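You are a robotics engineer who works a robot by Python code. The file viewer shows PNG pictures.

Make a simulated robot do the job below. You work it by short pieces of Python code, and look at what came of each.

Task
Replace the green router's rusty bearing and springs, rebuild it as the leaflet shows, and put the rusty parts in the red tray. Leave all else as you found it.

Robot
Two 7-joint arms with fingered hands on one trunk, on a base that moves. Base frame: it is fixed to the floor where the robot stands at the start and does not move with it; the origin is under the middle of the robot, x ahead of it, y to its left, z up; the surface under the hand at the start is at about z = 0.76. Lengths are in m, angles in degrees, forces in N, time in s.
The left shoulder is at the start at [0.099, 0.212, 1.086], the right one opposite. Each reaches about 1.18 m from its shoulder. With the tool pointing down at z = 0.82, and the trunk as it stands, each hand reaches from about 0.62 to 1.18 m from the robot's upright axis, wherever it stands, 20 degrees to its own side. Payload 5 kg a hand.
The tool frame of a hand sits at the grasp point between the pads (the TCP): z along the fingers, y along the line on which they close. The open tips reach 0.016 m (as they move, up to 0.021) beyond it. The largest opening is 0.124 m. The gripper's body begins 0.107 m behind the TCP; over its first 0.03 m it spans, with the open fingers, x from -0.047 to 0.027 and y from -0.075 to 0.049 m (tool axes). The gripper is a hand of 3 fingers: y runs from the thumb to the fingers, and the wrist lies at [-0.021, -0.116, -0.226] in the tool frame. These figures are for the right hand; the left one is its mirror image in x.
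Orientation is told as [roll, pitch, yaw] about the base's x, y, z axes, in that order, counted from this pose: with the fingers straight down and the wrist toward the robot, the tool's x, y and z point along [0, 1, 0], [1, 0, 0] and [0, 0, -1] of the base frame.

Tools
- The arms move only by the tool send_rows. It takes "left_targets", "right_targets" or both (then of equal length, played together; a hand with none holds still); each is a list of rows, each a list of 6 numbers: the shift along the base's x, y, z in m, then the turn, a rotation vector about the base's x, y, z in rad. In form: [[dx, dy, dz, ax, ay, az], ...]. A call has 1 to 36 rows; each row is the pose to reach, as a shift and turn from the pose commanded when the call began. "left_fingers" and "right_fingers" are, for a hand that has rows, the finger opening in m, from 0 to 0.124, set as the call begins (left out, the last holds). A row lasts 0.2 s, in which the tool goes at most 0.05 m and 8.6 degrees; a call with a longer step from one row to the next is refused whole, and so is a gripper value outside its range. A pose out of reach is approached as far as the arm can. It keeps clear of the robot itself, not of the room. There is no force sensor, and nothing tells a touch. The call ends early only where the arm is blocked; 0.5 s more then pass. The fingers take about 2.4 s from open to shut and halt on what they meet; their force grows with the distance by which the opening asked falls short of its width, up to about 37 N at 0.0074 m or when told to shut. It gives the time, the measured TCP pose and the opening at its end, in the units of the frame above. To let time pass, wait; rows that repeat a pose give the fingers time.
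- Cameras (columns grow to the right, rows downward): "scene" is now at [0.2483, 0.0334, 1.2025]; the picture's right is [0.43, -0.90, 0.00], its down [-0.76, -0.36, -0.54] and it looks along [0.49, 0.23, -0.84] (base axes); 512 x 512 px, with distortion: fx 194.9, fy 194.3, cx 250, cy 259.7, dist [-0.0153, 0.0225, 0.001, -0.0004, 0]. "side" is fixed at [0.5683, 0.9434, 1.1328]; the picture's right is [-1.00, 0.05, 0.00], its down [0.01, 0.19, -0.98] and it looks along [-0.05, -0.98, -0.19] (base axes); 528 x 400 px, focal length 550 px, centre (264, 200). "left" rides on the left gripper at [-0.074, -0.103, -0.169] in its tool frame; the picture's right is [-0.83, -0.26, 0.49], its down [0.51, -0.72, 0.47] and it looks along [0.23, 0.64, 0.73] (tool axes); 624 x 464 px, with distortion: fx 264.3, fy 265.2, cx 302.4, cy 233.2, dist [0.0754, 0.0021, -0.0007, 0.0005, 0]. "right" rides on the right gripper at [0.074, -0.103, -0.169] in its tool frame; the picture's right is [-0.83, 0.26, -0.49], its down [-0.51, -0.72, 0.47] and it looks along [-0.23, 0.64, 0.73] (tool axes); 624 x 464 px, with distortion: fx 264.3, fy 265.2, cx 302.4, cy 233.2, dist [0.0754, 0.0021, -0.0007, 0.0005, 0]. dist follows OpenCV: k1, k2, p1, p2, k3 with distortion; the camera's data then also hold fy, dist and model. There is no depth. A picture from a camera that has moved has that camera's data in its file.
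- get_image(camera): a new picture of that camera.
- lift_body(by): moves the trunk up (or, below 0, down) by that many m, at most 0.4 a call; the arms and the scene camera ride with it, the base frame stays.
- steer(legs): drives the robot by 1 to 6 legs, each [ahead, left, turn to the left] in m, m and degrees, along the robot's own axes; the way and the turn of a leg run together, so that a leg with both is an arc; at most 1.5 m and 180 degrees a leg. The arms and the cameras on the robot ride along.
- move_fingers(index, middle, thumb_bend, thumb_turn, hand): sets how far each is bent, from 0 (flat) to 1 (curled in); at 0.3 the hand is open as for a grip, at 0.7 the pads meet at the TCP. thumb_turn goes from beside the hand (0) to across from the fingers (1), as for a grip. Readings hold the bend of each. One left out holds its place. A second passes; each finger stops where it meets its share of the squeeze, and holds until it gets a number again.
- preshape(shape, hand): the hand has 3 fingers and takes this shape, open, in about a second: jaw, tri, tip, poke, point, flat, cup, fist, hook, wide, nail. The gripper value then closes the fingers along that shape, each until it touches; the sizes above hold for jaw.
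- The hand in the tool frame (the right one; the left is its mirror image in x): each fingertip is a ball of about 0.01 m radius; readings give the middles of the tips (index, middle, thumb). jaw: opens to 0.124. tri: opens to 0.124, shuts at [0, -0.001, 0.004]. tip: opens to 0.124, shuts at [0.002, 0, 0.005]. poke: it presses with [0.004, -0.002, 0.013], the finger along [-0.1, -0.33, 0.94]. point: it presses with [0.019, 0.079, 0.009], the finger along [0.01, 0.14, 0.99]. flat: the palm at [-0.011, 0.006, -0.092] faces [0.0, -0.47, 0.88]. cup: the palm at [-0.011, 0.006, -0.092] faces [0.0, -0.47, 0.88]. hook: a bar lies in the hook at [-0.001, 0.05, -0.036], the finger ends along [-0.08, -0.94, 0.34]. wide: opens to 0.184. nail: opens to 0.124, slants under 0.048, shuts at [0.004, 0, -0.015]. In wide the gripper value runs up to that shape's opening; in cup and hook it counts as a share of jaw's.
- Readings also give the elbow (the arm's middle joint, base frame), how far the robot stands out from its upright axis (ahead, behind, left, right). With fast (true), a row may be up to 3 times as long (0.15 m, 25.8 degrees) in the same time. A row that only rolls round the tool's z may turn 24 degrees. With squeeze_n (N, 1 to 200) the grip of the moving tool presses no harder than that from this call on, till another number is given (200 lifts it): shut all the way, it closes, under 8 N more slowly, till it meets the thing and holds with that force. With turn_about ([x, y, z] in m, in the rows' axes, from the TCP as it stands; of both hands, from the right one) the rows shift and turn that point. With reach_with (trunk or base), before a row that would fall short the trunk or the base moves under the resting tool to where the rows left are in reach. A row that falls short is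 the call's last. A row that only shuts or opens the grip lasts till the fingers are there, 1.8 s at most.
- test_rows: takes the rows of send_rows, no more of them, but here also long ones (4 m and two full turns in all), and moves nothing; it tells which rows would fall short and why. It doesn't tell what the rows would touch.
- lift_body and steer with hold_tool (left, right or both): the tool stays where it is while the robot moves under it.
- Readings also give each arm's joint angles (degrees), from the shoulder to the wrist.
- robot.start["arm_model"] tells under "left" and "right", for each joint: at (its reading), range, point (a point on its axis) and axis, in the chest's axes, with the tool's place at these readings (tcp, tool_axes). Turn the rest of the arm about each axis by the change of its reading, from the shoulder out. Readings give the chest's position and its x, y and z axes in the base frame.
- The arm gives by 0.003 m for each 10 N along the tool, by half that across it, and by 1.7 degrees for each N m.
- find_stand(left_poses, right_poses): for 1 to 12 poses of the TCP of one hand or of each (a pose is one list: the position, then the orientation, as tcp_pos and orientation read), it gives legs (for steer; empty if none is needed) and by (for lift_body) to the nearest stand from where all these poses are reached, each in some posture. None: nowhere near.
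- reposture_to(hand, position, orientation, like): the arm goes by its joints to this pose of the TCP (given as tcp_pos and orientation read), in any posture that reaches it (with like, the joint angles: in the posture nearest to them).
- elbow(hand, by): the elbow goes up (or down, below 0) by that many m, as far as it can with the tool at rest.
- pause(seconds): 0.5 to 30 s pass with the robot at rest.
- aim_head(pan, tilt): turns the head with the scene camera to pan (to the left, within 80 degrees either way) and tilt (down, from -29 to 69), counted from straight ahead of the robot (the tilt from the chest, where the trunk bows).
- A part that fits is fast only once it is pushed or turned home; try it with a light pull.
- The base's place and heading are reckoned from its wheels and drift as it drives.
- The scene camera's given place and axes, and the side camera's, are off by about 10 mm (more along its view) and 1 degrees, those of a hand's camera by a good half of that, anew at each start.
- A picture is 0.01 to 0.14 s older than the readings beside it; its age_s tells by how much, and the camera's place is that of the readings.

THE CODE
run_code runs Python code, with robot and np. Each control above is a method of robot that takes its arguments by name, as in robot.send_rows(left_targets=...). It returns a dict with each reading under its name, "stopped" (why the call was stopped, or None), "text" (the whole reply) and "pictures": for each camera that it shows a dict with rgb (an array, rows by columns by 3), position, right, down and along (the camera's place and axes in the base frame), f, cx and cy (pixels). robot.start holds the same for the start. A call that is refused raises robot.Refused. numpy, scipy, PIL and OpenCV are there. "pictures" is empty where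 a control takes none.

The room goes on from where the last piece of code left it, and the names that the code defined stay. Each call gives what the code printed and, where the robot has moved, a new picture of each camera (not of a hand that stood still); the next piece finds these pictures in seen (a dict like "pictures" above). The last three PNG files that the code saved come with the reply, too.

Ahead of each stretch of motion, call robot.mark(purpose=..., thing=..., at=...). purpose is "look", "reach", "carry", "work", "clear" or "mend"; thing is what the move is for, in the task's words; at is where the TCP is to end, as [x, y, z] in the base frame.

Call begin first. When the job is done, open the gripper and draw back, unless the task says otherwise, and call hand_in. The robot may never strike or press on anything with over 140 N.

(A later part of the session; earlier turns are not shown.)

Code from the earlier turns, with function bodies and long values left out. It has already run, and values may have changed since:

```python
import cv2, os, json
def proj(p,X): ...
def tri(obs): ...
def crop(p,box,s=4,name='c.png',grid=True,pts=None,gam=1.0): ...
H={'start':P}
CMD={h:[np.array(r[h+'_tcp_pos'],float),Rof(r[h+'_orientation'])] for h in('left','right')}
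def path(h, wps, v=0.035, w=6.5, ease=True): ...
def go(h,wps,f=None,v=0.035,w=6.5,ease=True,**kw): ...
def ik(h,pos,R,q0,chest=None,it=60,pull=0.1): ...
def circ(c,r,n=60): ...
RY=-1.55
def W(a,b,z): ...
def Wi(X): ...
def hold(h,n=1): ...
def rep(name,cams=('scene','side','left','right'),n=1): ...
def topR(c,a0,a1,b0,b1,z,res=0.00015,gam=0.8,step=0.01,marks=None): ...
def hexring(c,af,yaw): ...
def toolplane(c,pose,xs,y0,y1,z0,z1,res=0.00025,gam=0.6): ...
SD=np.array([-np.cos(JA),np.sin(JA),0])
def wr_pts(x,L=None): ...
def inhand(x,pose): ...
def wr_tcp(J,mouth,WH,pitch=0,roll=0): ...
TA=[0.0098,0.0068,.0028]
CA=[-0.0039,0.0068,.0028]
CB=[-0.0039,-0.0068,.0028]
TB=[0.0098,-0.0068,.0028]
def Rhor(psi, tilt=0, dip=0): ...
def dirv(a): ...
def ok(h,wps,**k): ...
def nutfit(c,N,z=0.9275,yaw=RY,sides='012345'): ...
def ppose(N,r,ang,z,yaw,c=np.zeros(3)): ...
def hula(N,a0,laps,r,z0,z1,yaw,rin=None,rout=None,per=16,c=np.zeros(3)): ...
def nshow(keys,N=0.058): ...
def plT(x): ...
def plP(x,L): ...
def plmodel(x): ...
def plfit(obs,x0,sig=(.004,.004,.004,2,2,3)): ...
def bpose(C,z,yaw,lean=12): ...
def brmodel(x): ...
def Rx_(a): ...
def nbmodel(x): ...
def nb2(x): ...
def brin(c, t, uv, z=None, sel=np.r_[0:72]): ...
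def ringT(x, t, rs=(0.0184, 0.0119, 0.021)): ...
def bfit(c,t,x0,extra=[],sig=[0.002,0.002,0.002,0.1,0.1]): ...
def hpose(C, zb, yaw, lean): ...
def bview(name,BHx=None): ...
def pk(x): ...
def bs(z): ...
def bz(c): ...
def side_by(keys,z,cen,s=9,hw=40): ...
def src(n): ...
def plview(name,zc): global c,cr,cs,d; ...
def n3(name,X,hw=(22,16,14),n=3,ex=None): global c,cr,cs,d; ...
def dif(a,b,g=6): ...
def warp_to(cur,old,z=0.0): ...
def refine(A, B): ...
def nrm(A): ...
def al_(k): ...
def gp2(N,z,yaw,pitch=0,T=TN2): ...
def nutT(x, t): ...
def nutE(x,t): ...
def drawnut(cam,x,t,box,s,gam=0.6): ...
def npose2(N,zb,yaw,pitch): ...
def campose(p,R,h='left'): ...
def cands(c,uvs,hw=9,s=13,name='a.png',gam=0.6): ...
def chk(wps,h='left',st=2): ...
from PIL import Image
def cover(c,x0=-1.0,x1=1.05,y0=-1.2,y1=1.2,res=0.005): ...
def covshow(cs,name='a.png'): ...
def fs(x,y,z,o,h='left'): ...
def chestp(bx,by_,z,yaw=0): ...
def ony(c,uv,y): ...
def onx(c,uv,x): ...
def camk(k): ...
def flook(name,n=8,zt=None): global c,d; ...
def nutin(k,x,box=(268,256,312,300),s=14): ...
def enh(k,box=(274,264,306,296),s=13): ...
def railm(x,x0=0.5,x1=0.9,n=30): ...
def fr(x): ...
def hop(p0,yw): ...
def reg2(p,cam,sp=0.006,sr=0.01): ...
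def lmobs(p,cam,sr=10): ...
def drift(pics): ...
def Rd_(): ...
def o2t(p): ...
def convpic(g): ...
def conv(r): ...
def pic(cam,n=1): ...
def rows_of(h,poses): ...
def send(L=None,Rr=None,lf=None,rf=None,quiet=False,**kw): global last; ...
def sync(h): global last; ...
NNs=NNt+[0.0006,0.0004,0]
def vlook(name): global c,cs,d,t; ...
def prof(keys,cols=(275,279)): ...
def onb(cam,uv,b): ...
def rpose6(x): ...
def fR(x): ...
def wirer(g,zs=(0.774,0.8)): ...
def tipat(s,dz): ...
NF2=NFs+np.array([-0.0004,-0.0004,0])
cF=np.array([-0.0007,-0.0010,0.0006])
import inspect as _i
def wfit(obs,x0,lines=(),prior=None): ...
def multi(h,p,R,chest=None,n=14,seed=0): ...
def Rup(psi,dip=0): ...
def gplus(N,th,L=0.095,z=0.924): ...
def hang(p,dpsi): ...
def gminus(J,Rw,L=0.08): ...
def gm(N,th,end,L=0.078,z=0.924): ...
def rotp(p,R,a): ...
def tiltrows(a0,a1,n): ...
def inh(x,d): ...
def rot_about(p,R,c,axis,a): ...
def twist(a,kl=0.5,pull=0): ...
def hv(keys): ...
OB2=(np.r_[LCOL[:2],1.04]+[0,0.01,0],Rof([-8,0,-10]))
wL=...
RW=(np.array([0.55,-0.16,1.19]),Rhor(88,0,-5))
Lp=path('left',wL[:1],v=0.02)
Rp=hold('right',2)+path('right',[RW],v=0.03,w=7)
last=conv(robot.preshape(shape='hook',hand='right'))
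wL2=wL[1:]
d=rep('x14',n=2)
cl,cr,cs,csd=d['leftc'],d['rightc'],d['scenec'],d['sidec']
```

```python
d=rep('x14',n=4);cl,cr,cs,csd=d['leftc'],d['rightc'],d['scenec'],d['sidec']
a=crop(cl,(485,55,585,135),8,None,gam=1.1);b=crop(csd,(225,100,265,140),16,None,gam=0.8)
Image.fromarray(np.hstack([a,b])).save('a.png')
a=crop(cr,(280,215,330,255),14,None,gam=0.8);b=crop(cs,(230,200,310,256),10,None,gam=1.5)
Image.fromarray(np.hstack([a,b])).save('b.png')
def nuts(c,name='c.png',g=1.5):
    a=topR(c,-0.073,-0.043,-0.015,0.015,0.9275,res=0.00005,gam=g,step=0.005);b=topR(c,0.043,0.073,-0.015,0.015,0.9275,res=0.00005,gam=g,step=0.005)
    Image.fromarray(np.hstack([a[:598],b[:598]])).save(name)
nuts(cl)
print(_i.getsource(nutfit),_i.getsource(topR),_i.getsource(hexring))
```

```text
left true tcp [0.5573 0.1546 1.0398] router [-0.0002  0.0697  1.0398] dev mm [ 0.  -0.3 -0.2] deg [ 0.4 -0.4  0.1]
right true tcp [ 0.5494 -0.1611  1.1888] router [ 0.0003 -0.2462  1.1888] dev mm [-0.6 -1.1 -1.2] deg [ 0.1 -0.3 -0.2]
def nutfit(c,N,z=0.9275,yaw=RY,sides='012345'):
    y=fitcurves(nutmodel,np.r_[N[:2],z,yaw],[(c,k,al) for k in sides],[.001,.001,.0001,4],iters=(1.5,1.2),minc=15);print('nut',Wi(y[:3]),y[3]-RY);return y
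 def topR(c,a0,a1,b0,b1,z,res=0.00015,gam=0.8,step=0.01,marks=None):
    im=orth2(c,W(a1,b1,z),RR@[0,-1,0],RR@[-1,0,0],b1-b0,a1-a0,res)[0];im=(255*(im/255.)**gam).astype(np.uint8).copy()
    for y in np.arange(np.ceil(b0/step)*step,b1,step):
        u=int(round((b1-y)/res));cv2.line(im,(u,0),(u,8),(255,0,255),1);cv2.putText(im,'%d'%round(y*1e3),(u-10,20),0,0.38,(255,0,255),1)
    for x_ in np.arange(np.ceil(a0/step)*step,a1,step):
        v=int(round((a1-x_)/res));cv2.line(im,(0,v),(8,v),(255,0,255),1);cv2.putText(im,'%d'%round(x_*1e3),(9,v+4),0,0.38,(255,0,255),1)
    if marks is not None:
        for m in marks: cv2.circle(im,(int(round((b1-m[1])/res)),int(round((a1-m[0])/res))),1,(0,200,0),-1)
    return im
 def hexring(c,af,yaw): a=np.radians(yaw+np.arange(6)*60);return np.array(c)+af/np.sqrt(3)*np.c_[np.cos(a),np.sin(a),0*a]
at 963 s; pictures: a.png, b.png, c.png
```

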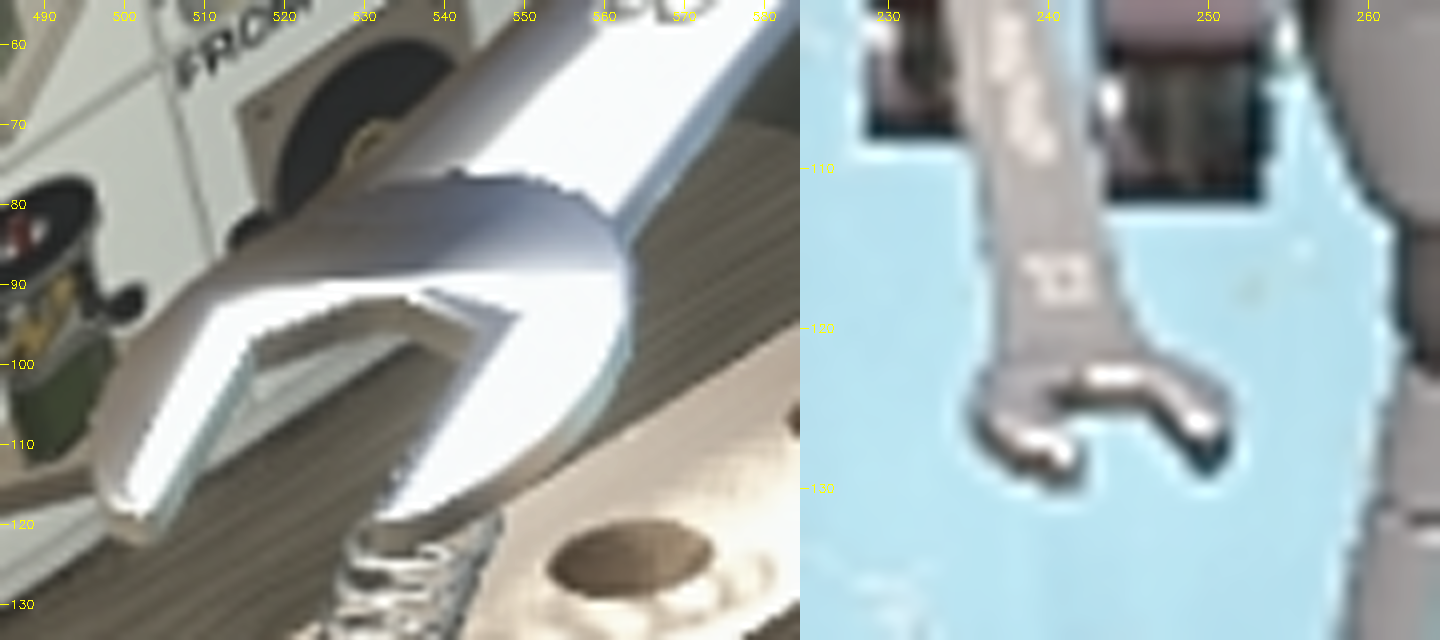

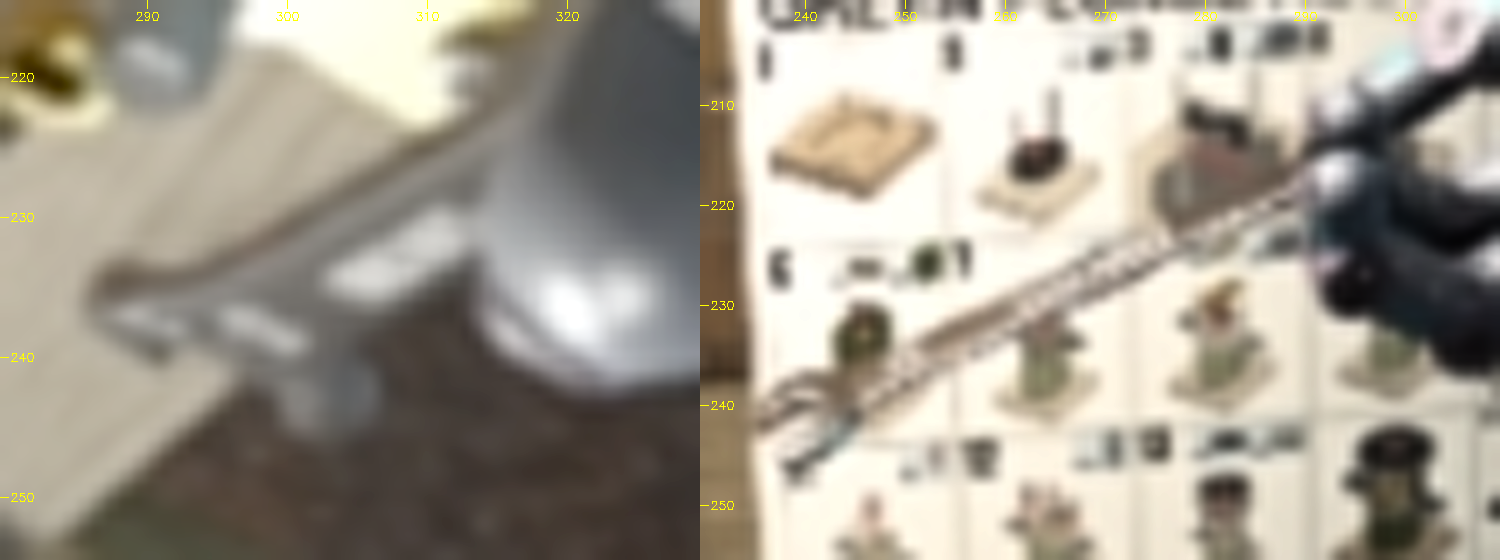

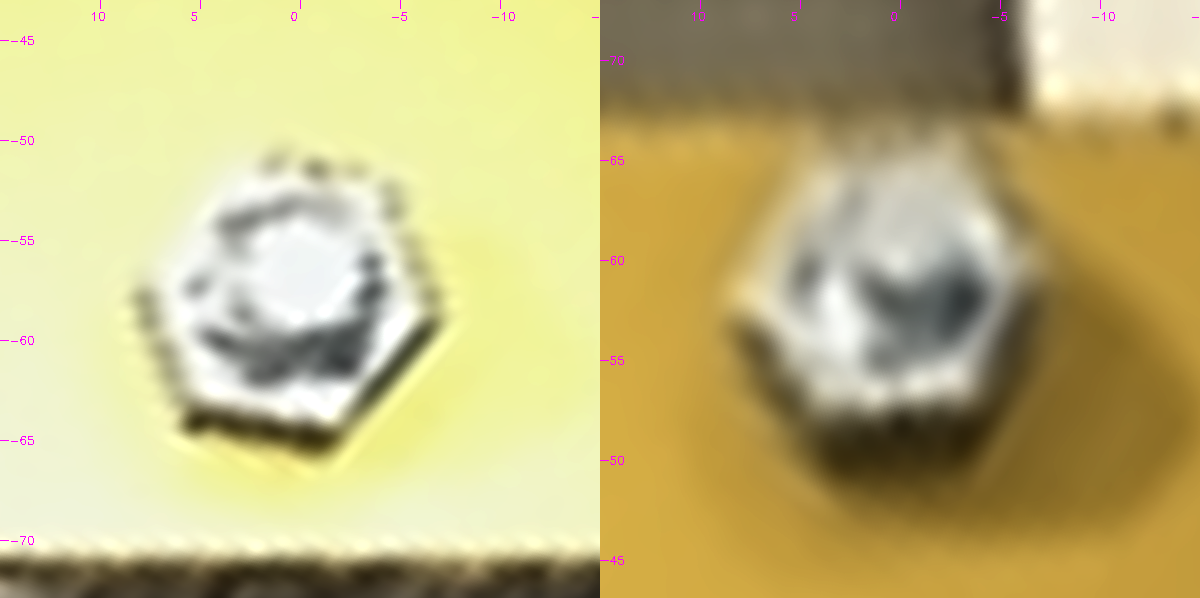

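```python
yN=nutfit(cl,W(-0.0577,0.0003,0),0.9275,RY+18);yF=nutfit(cl,W(0.059,0.0007,0),0.9275,RY+35,sides='123')
pr,Rr_=d['rightt'];LH=np.array([-0.08,-0.94,0.34]);tipw=pr+Rr_@np.array(last['right_fingertips'][0]);Rg=tipw-Rr_@LH*0.009
def hookprior(d,s=0.002):
    pr,R=d['rightt'];Rg=pr+R@(np.array(d['r']['right_fingertips'][0])-LH*0.009)
    return lambda x:(wr_pts(x,np.array([SD*0.152-[0,0,0.002]]))[0]-Rg)/s
x14=wfit([(cl,(533,119.5),TA,1),(cl,(546,95.5),CA,1.5),(cl,(515.5,96.5),CB,1),(cl,(504,119),TB,1),(csd,(250,126),TA,.6),(csd,(241,128),TB,.6),(csd,(246,122.7),CA,.8),(cs,(238,246),TA,1),(cs,(235.5,242),TB,1),(cr,(290.5,238.5),TB,1),(cr,(302,245),TA,1.5)],np.r_[Rg+[0,0.135,-0.06],106,25,0],prior=hookprior(d),
   lines=[(csd,(238.5,104),SD*0.02,SD*0.1,.7),(cs,(285,219.5),SD*0.02,SD*0.1,.7)])
inh(x14,d);WHk=inhand(x14,d['rightt'])
def wrq(N,mo,back=0,z=0.9243,pitch=0,lat=0,WH=None): return wr_tcp(np.r_[N[:2],z]-dirv(mo)*back+dirv(mo+90)*lat,mo,WHk if WH is None else WH,pitch)
for nm,N,mos in(('near',NNs,(136.5,120,100,76.5,60,45)),('far',NF2,(153,133,120,93,75))):
    for mo in mos:
        p,R=wrq(N,mo);q,e,m,pts=ik('right',p,R,last['right_joint angles'],it=80)
        print(nm,mo,p.round(3),'z',R[:,2].round(2),q.round(0),round(e,3),round(m),'elb',pts[3].round(2),'wr',pts[5].round(2),'thumb',(p+R@last['right_fingertips'][2]).round(3),'cam',(p+R@[0.074,-0.103,-0.169]).round(2))
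```

```text
fit n [0, 5, 6, 6, 4, 6] med px 0.35
nut [-0.0576  0.0006  0.9275] 28.88376740624671
fit n [6, 6, 6] med px 0.14
nut [0.0592 0.0009 0.9275] 34.84500245182628
[  0.5478  -0.0411   1.0757 111.3989  24.206    0.626 ] [-1.  -1.4 -0.7 -0.   0.8  0.6  0.6 -0.7 -1.   2.   2.   0.5  0.5  1.3 -0.8 -1.6 -0.4  0.1  0.7  1.7 -1.4 -0.4  0.   0.4 -0.1  0.1 -0.1]
left ring [-0.3382  0.0615 -0.0538] mid [-0.2678  0.043  -0.0319] n [ 0.27 -0.09 -0.96] u [ 0.93 -0.24  0.29]
right ring [ 0.0119  0.0491 -0.022 ] mid [0.0026 0.0862 0.0437] n [-0.04 -0.87  0.49] u [-0.12  0.49  0.86]
near 136.5 [ 0.568 -0.052  0.978] z [-0.33  0.81  0.49] [ 72.  42. -50.  87. -41.  81. -84.] 0.0 34 elb [ 0.26 -0.51  0.97] wr [ 0.65 -0.29  0.97] thumb [ 0.629 -0.043  0.899] cam [ 0.71 -0.2   0.98]
near 120 [ 0.526 -0.066  0.978] z [-0.09  0.87  0.49] [ 57.  51. -41. 105. -45.  61. -79.] 0.0 39 elb [ 0.17 -0.57  0.96] wr [ 0.53 -0.32  0.97] thumb [ 0.587 -0.075  0.899] cam [ 0.62 -0.25  0.98]
near 100 [ 0.472 -0.066  0.978] z [0.21 0.85 0.49] [ 42.  61. -37. 125. -51.  30. -74.] 0.0 19 elb [ 0.08 -0.62  0.99] wr [ 0.39 -0.31  0.97] thumb [ 0.526 -0.096  0.899] cam [ 0.5  -0.28  0.98]
near 76.5 [ 0.412 -0.043  0.978] z [0.53 0.69 0.49] [  12.   41.  -17.  143. -125.   27.  -18.] 0.0 1 elb [-0.08 -0.52  0.87] wr [ 0.24 -0.23  0.97] thumb [ 0.451 -0.092  0.899] cam [ 0.35 -0.25  0.98]
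near 60 [ 0.379 -0.014  0.978] z [0.71 0.51 0.49] [  -5.   -1.  -11.  144. -142.   45.  -39.] 0.075 0 elb [-0.25 -0.2   0.81] wr [ 0.17 -0.14  0.93] thumb [ 0.402 -0.071  0.899] cam [ 0.27 -0.19  0.98]
near 45 [0.357 0.021 0.978] z [0.82 0.31 0.49] [ -21.  -21.  -23.  144. -155.   34.  -53.] 0.058 0 elb [-0.33 -0.03  0.91] wr [ 0.12 -0.04  0.95] thumb [ 0.364 -0.041  0.899] cam [ 0.2  -0.12  0.98]
far 153 [ 0.72  -0.03   0.978] z [-0.55  0.68  0.49] [ 101.   13.  -84.   22.  -25.  115. -109.] 0.014 0 elb [ 0.44 -0.28  1.09] wr [ 0.87 -0.24  0.97] thumb [ 0.776 -0.004  0.899] cam [ 0.9  -0.13  0.98]
far 133 [ 0.675 -0.06   0.978] z [-0.28  0.83  0.49] [ 80.  35. -53.  68. -40.  86. -88.] 0.0 29 elb [ 0.33 -0.46  0.99] wr [ 0.74 -0.31  0.97] thumb [ 0.736 -0.055  0.899] cam [ 0.81 -0.22  0.98]
far 120 [ 0.641 -0.07   0.978] z [-0.09  0.87  0.49] [ 68.  42. -43.  86. -46.  70. -80.] 0.0 45 elb [ 0.25 -0.51  0.96] wr [ 0.65 -0.32  0.97] thumb [ 0.702 -0.079  0.899] cam [ 0.74 -0.26  0.98]
far 93 [ 0.568 -0.066  0.978] z [0.32 0.81 0.49] [ 50.  55. -40. 116. -59.  28. -65.] 0.0 28 elb [ 0.13 -0.59  0.96] wr [ 0.46 -0.3   0.97] thumb [ 0.619 -0.101  0.899] cam [ 0.57 -0.28  0.98]
far 75 [ 0.525 -0.045  0.978] z [0.55 0.68 0.49] [  30.   42.  -25.  131. -124.   26.  -12.] 0.0 13 elb [ 0.03 -0.52  0.87] wr [ 0.35 -0.23  0.97] thumb [ 0.561 -0.094  0.899] cam [ 0.46 -0.25  0.98]
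at 963 s; pictures: none, as the robot has not moved
```

```python
sd=pic('side',10)['rgb']
T=[]
for im in (H['w0']['side']['rgb'],H['w25']['side']['rgb'],sd):
    T.append(np.hstack([crop(im,(190,215,220,240),22,None,gam=0.8),crop(im,(262,212,292,237),22,None,gam=0.8)]))
Image.fromarray(np.vstack(T)).save('a.png')
print(tri([(cl,(479.5,148)),(csd,(175,225.5)),(cs,(273.5,262.5))]))
Image.fromarray(topR(cl,-0.070,-0.046,-0.012,0.012,0.9275,res=0.00003,gam=2.5,step=0.005,marks=hexring([-0.0577,0.0004,0],0.013,18))).save('b.png')
```

```text
(array([ 0.6877, -0.1786,  0.8629]), [array([0.6, 0.8]), array([-0. ,  0.2]), array([-0. , -0.4])])
at 963 s; pictures: a.png, b.png
```

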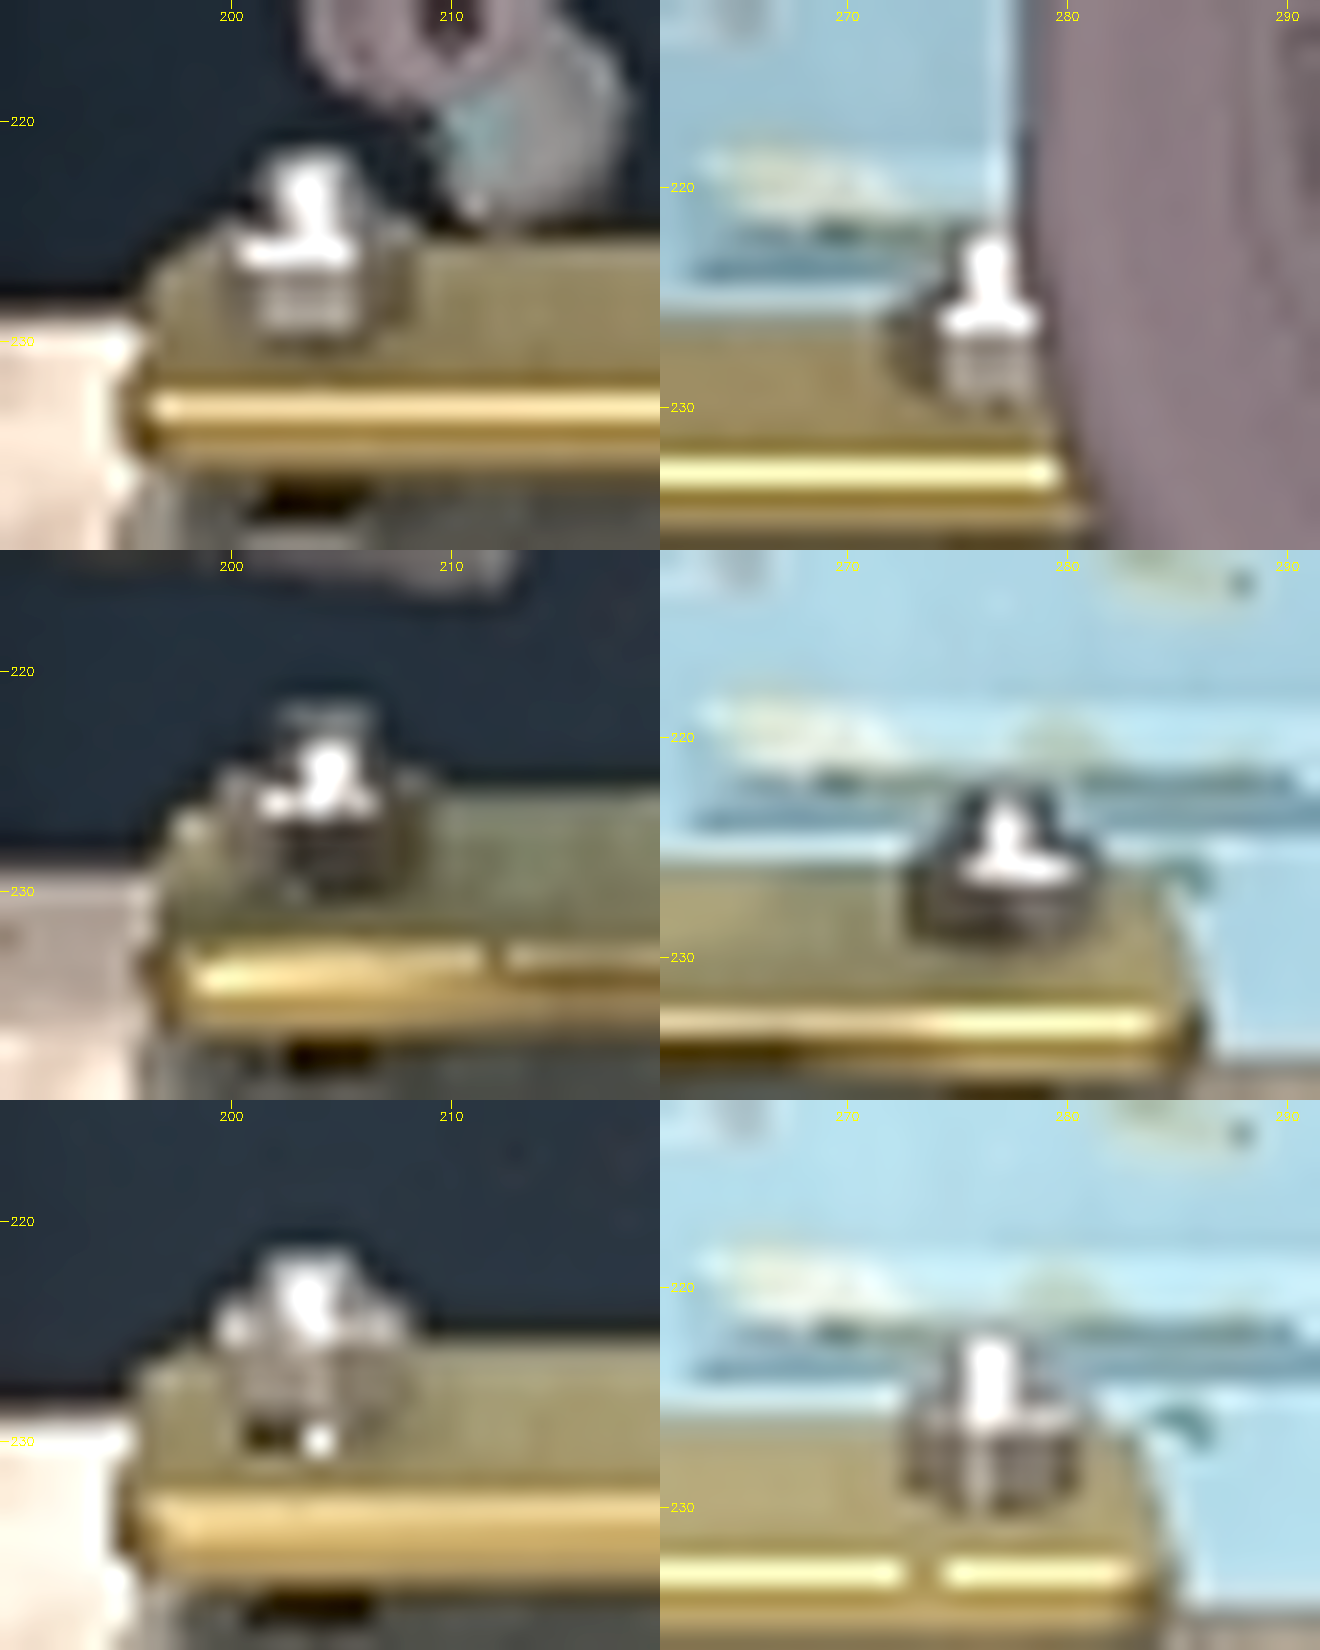

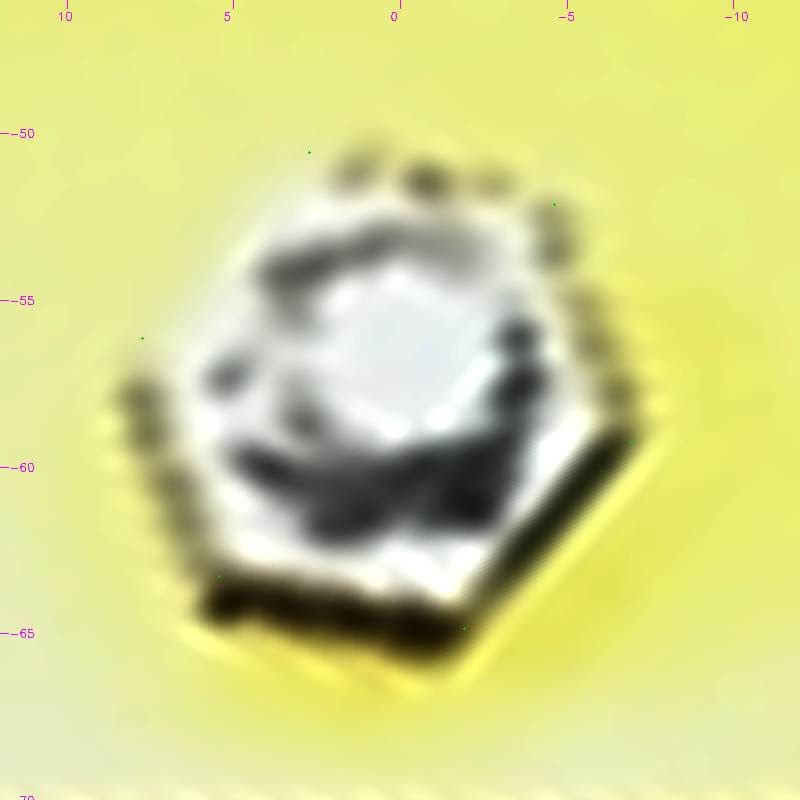

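```python
keys=['w0','p1','v10','v12','v13','v14','v15']
ims=[H[k]['side']['rgb'] for k in keys]+[sd]
T=[crop(im,(194,216,214,236),20,None,gam=0.7) for im in ims]
Image.fromarray(np.vstack([np.hstack(T[:4]),np.hstack(T[4:])])).save('a.png')
cs_=dict(csd,rgb=sd)
T=[]
for z in(0.921,0.9218):
    N=W(0.0583,0.0007,z);X=np.vstack([hexring(N,0.013,RY+35),hexring(N+[0,0,0.0065],0.013,RY+35),circ(W(0.0583,0.0007,0.933),0.004,8)])
    T.append(crop(cs_,(194,216,214,236),30,None,gam=0.7,pts=proj(cs_,X)))
Image.fromarray(np.hstack(T)).save('b.png')
T=[]
for z in(0.921,0.9218):
    N=W(0.0583,0.0007,z);X=np.vstack([hexring(N,0.013,RY+35),hexring(N+[0,0,0.0065],0.013,RY+35),circ(W(0.0583,0.0007,0.933),0.004,8)])
    T.append(crop(cl,(344,245,368,269),30,None,gam=1.0,pts=proj(cl,X)))
Image.fromarray(np.hstack(T)).save('c.png')
```

```text
at 963 s; pictures: a.png, b.png, c.png
```

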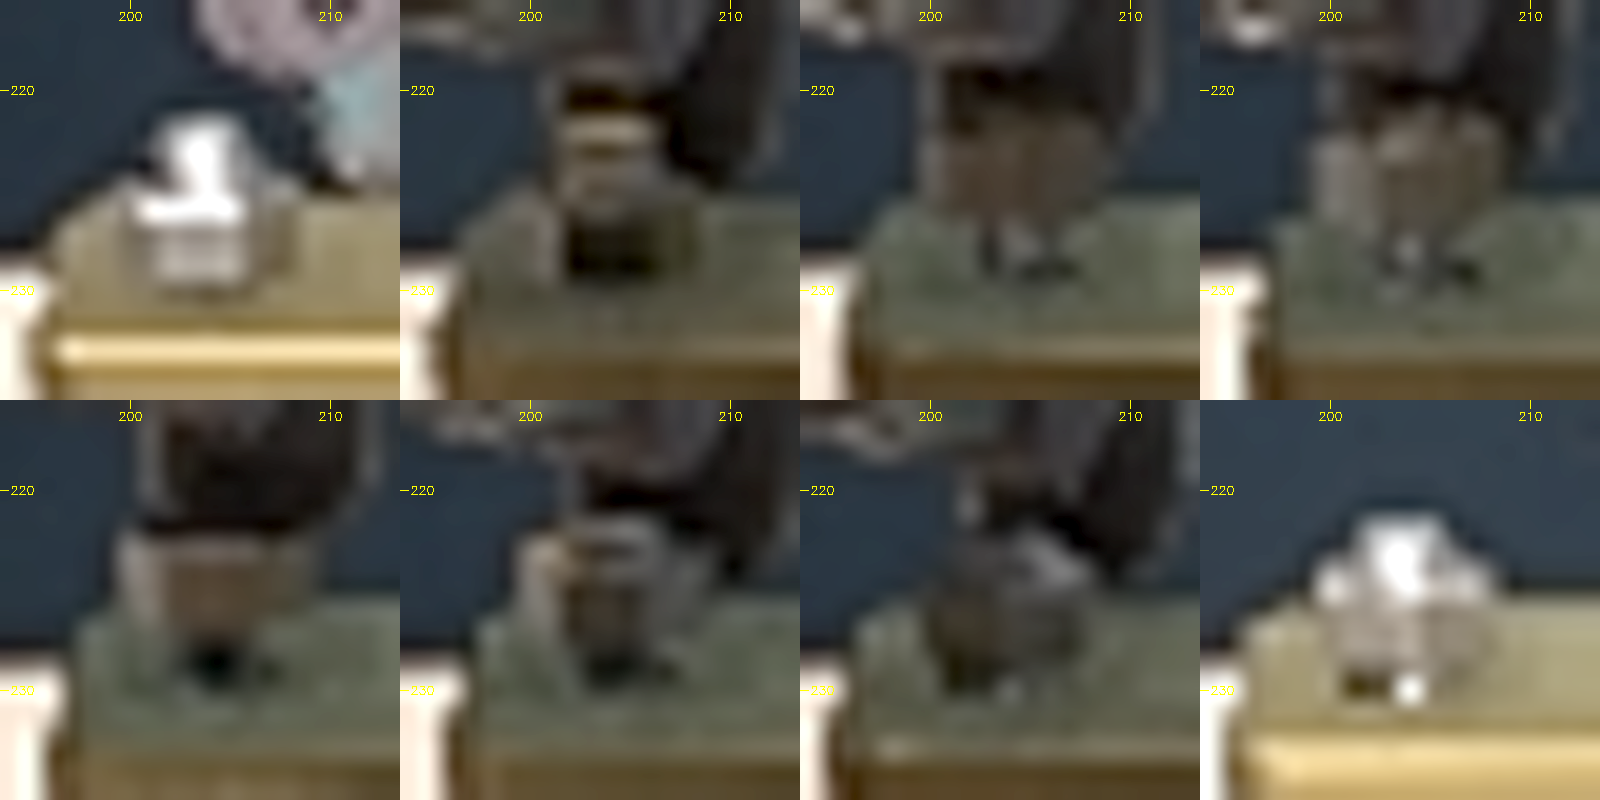

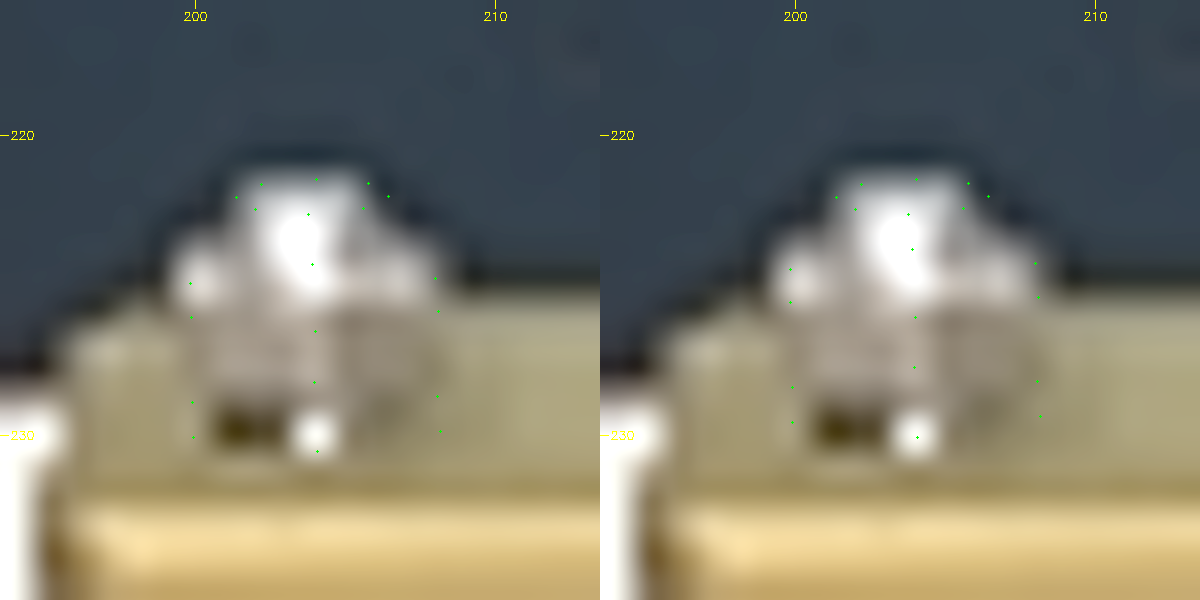

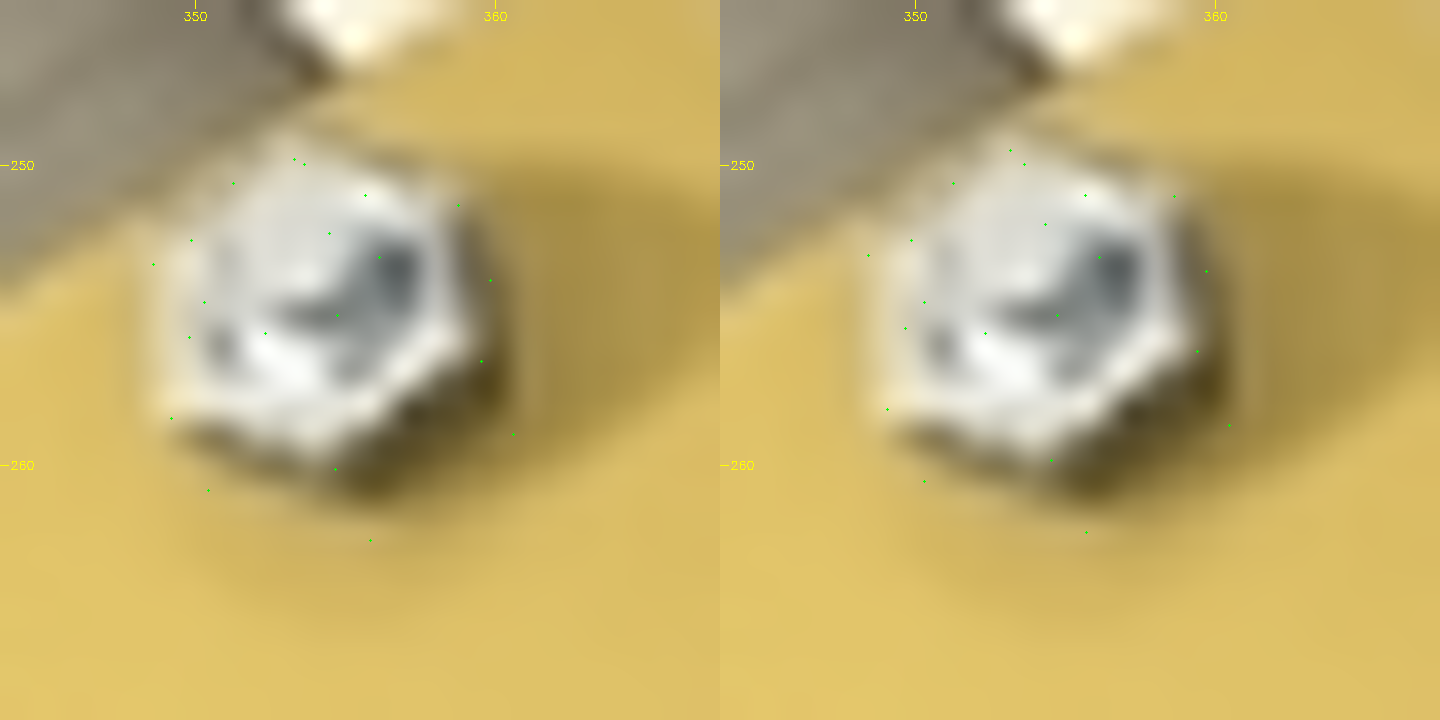

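```python
pa=ppose(NF2,0.021,-100,0.9322,-100,cF)
robot.mark(purpose='work',thing='far stud nut',at=[float(v) for v in pa[0]])
p0,R0_=CMD['left']
wps=[(np.array([0.595,0.135,1.055]),[-3,-10,-50]),(pa[0]+[0.008,0.01,0.10],[0,-22,-92]),(pa[0]+[0.002,0,0.05],pa[1]),(pa[0]+[0,0,0.015],pa[1]),(pa[0],pa[1],0.008)]
chk(wps,st=3)
if ok('left',wps):
    last=conv(robot.preshape(shape='poke',hand='left'))
    go('left',wps,v=0.03,w=7.5)
    d=rep('x15',('left','side'),n=2);pp,R=d['leftt'];print(Wi(pp+R@np.array(last['left_fingertips'][0])),last['left_fingertips'][0])
    nshow(['v15','x15'],N=0.058)
```

```text
[0.57 0.15 1.04] 0.0 18 elbow [0.23 0.61 1.31] wrist [0.46 0.24 1.26]
[0.59 0.14 1.05] 0.0 26 elbow [0.24 0.61 1.32] wrist [0.52 0.27 1.26]
[0.61 0.1  1.04] 0.0 14 elbow [0.28 0.58 1.27] wrist [0.6  0.28 1.22]
[0.61 0.07 0.96] 0.0 2 elbow [0.34 0.53 1.21] wrist [0.67 0.26 1.11]
[0.61 0.07 0.94] 0.0 2 elbow [0.34 0.53 1.2 ] wrist [0.67 0.26 1.09]
t 968.7 stopped None
left [0.613, 0.0648, 0.9347] [0.1, -25.3, -99.92] w 0.0003 err mm [-0.8 -0.6 -0.5] deg [-0.3 -0.   0.1] 
   tips [[-0.0045, 0.0024, 0.0039], [0.0132, -0.0046, -0.0572], [-0.0095, -0.0037, -0.0492]] q [-66.4, 134.0, 80.6, 90.3, 151.4, -53.5, -85.7]
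left true tcp [0.6106 0.0635 0.9353] router [ 0.0554 -0.02    0.9353] dev mm [-3.3 -1.9  0.2] deg [-0.3 -0.1  0.3]
[ 0.0504 -0.0231  0.9328] [-0.0045, 0.0024, 0.0039]
at 969 s; pictures: scene, left, side, a.png
```

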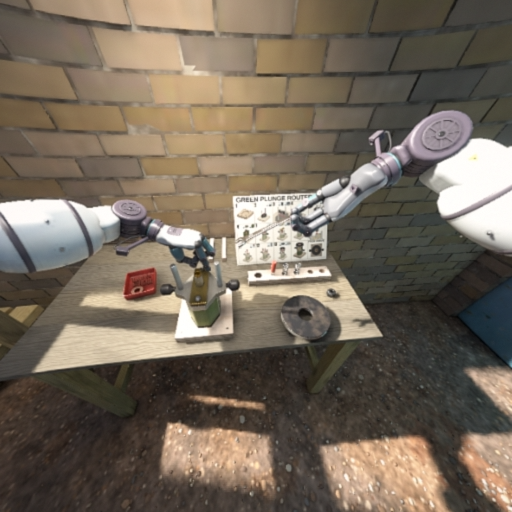

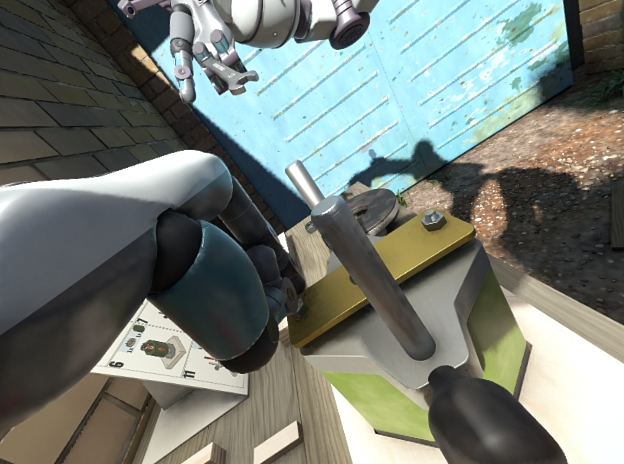

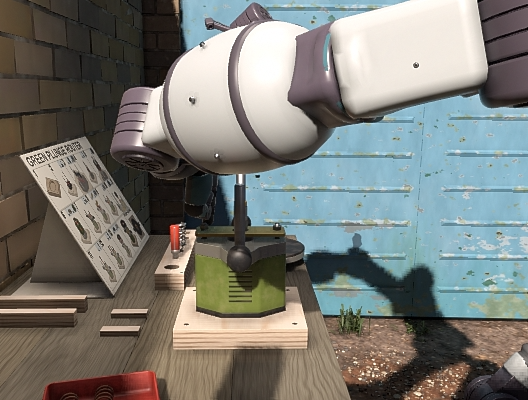

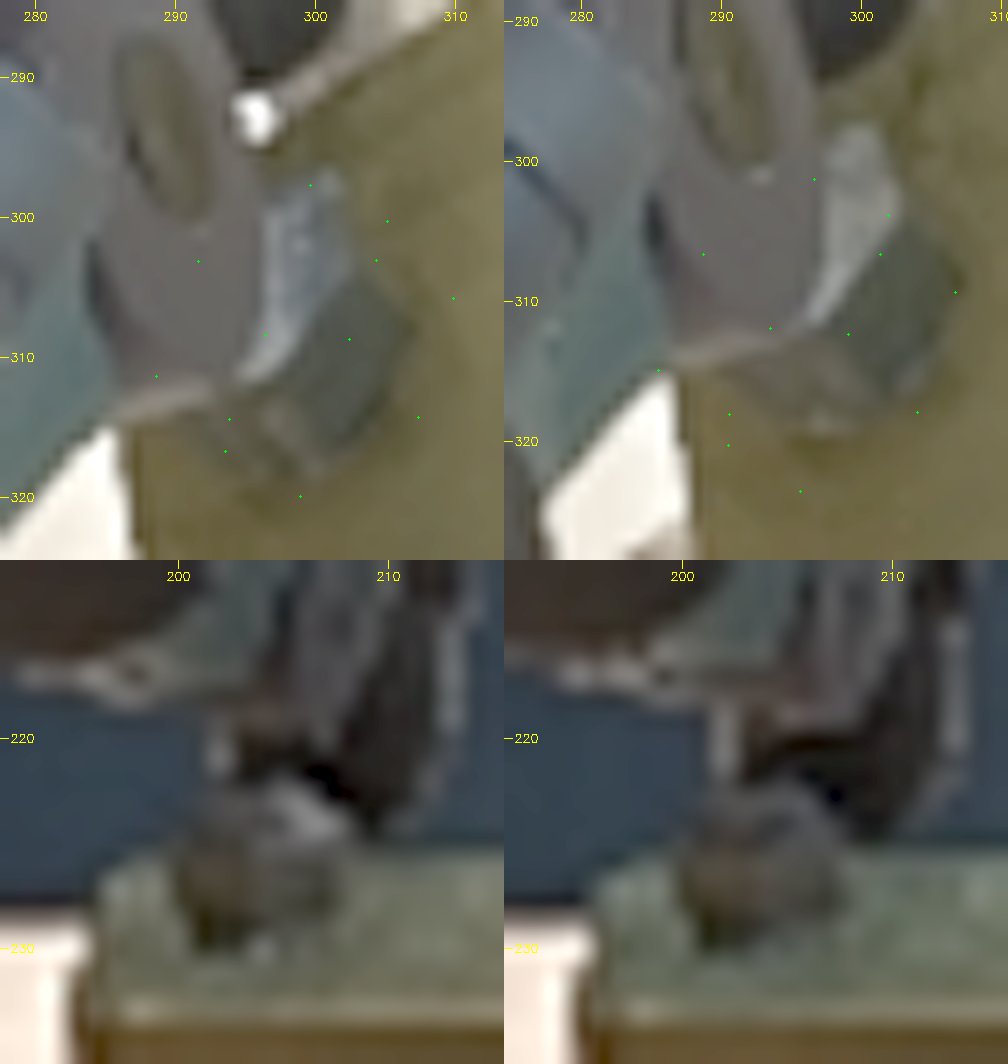

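```python
cH=cF+[0.0007,0,0]
rows=hula(NF2,-100,-1,0.0104,0.9314,0.9312,-100,rin=0.021,rout=None,c=cH,per=16)
send(L=rows)
d=rep('x16',('left','side'),n=4)
def fshow(keys):
    Image.fromarray(np.vstack([np.hstack([crop(H[k]['side'],(192,212,216,236),14,None,gam=0.5) for k in keys]),np.hstack([crop(H[k]['left'],(275,268,331,324),6,None,gam=0.5) for k in keys])])).save('a.png')
    print([[round(float(v),2) for v in cv2.phaseCorrelate(H['x14']['side']['rgb'][190:262,222:260].mean(2).astype(np.float32),H[k]['side']['rgb'][190:262,222:260].mean(2).astype(np.float32))[0]] for k in keys])
fshow(['p1','x15','x16'])
```

```text
t 972.6 stopped None
left [0.6121, 0.0744, 0.94] [0.0, -25.3, -99.92] w 0.0003 err mm [-4.3 -1.5  5.8] deg [-0.3  0.1  0.1] 
   tips [[-0.0052, -0.0013, 0.0028], [0.0132, -0.0046, -0.0572], [-0.0083, -0.0059, -0.0495]] q [-66.4, 133.5, 80.1, 89.8, 152.1, -54.4, -86.5]
left true tcp [0.6133 0.0727 0.9372] router [ 0.0579 -0.0108  0.9372] dev mm [-3.1 -3.2  3. ] deg [-0.4 -0.1  0.4]
[[-0.09, -0.27], [0.18, -0.13], [0.09, -0.16]]
at 973 s; pictures: scene, left, side, a.png
```

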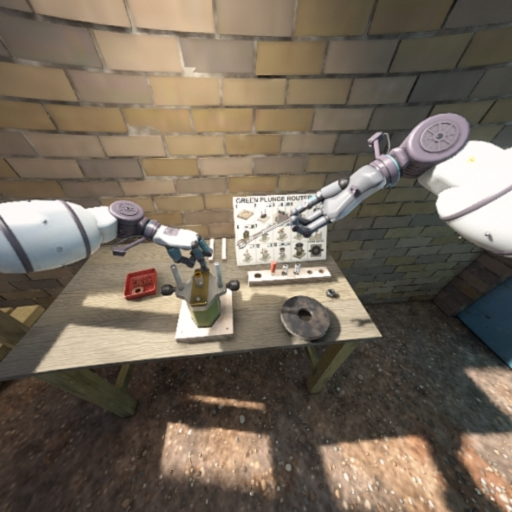

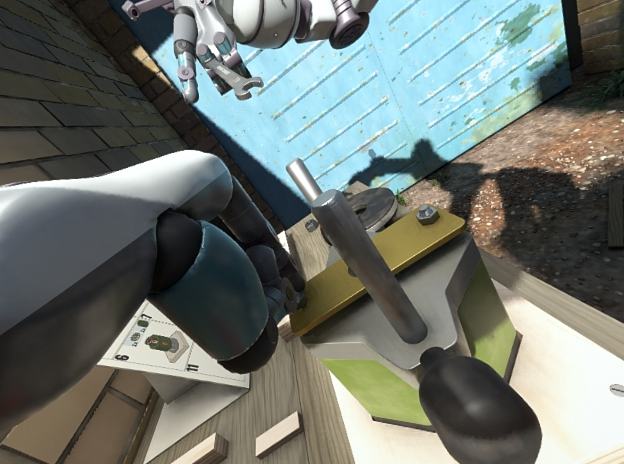

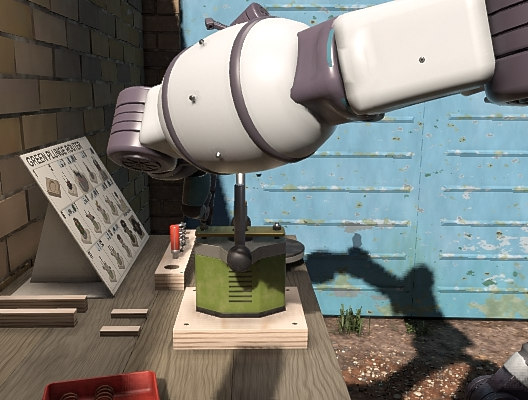

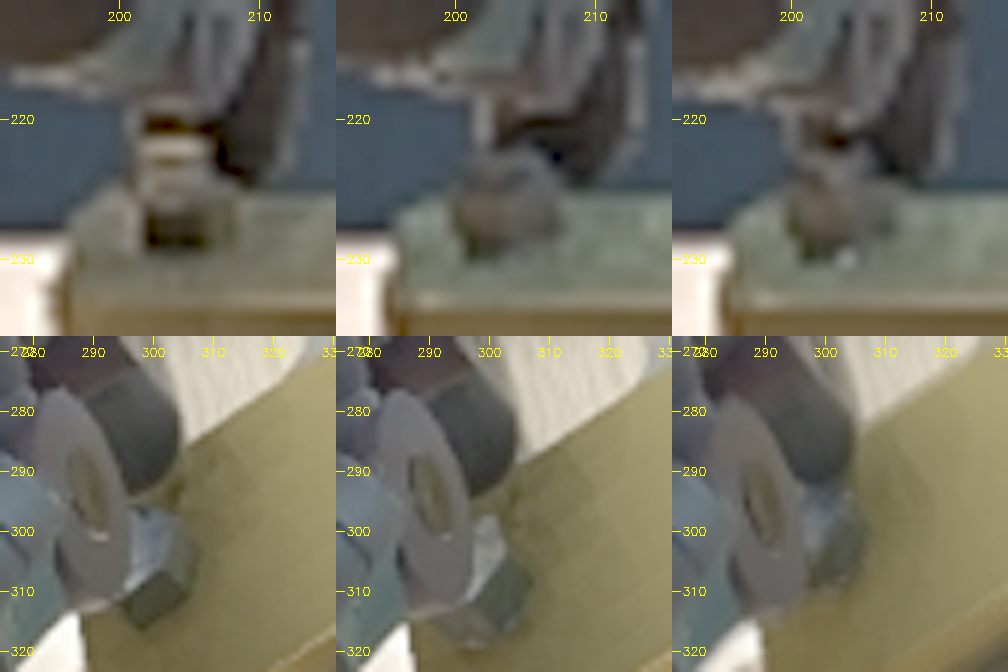

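```python
rows=[ppose(NF2,0.017,-110,0.9312,-100,cH),ppose(NF2,0.021,-120,0.9296,-100,cH)]+hula(NF2,-120,-1,0.0122,0.9294,0.9294,-100,rin=0.021,rout=None,c=cH,per=16)
send(L=rows[:10]);d=rep('x17',('left','side'),n=2)
send(L=rows[10:]);d=rep('x18',('left','side'),n=4)
fshow(['p1','x15','x17','x18'])
```

```text
t 975.8 stopped None
left [0.6142, 0.0928, 0.9347] [-0.1, -25.6, -100.42] w 0.0003 err mm [-10.1  -3.9   2.3] deg [-0.6  0.2 -0.5] 
   tips [[-0.0038, 0.0017, 0.0036], [0.0132, -0.0046, -0.0572], [-0.0082, -0.0053, -0.0495]] q [-67.1, 132.7, 80.4, 88.1, 152.7, -57.1, -88.3]
left true tcp [0.6124 0.0923 0.9353] router [0.0565 0.0088 0.9353] dev mm [-11.8  -4.4   2.9] deg [-0.6  0.3 -0.4]
t 978.0 stopped None
left [0.6101, 0.0752, 0.9327] [0.1, -25.3, -99.72] w 0.0003 err mm [-2.  -0.3  0.3] deg [-0.3 -0.   0.3] 
   tips [[-0.0038, 0.0017, 0.0036], [0.0132, -0.0046, -0.0572], [-0.0083, -0.0042, -0.0497]] q [-66.8, 133.3, 80.0, 90.3, 151.9, -53.8, -86.9]
left true tcp [0.6082 0.0721 0.9334] router [ 0.0529 -0.0114  0.9334] dev mm [-3.9 -3.4  1.1] deg [-0.4 -0.2  0.3]
[[-0.09, -0.27], [0.18, -0.13], [-3.02, -1.78], [0.57, -0.01]]
at 978 s; pictures: scene, left, side, a.png
```

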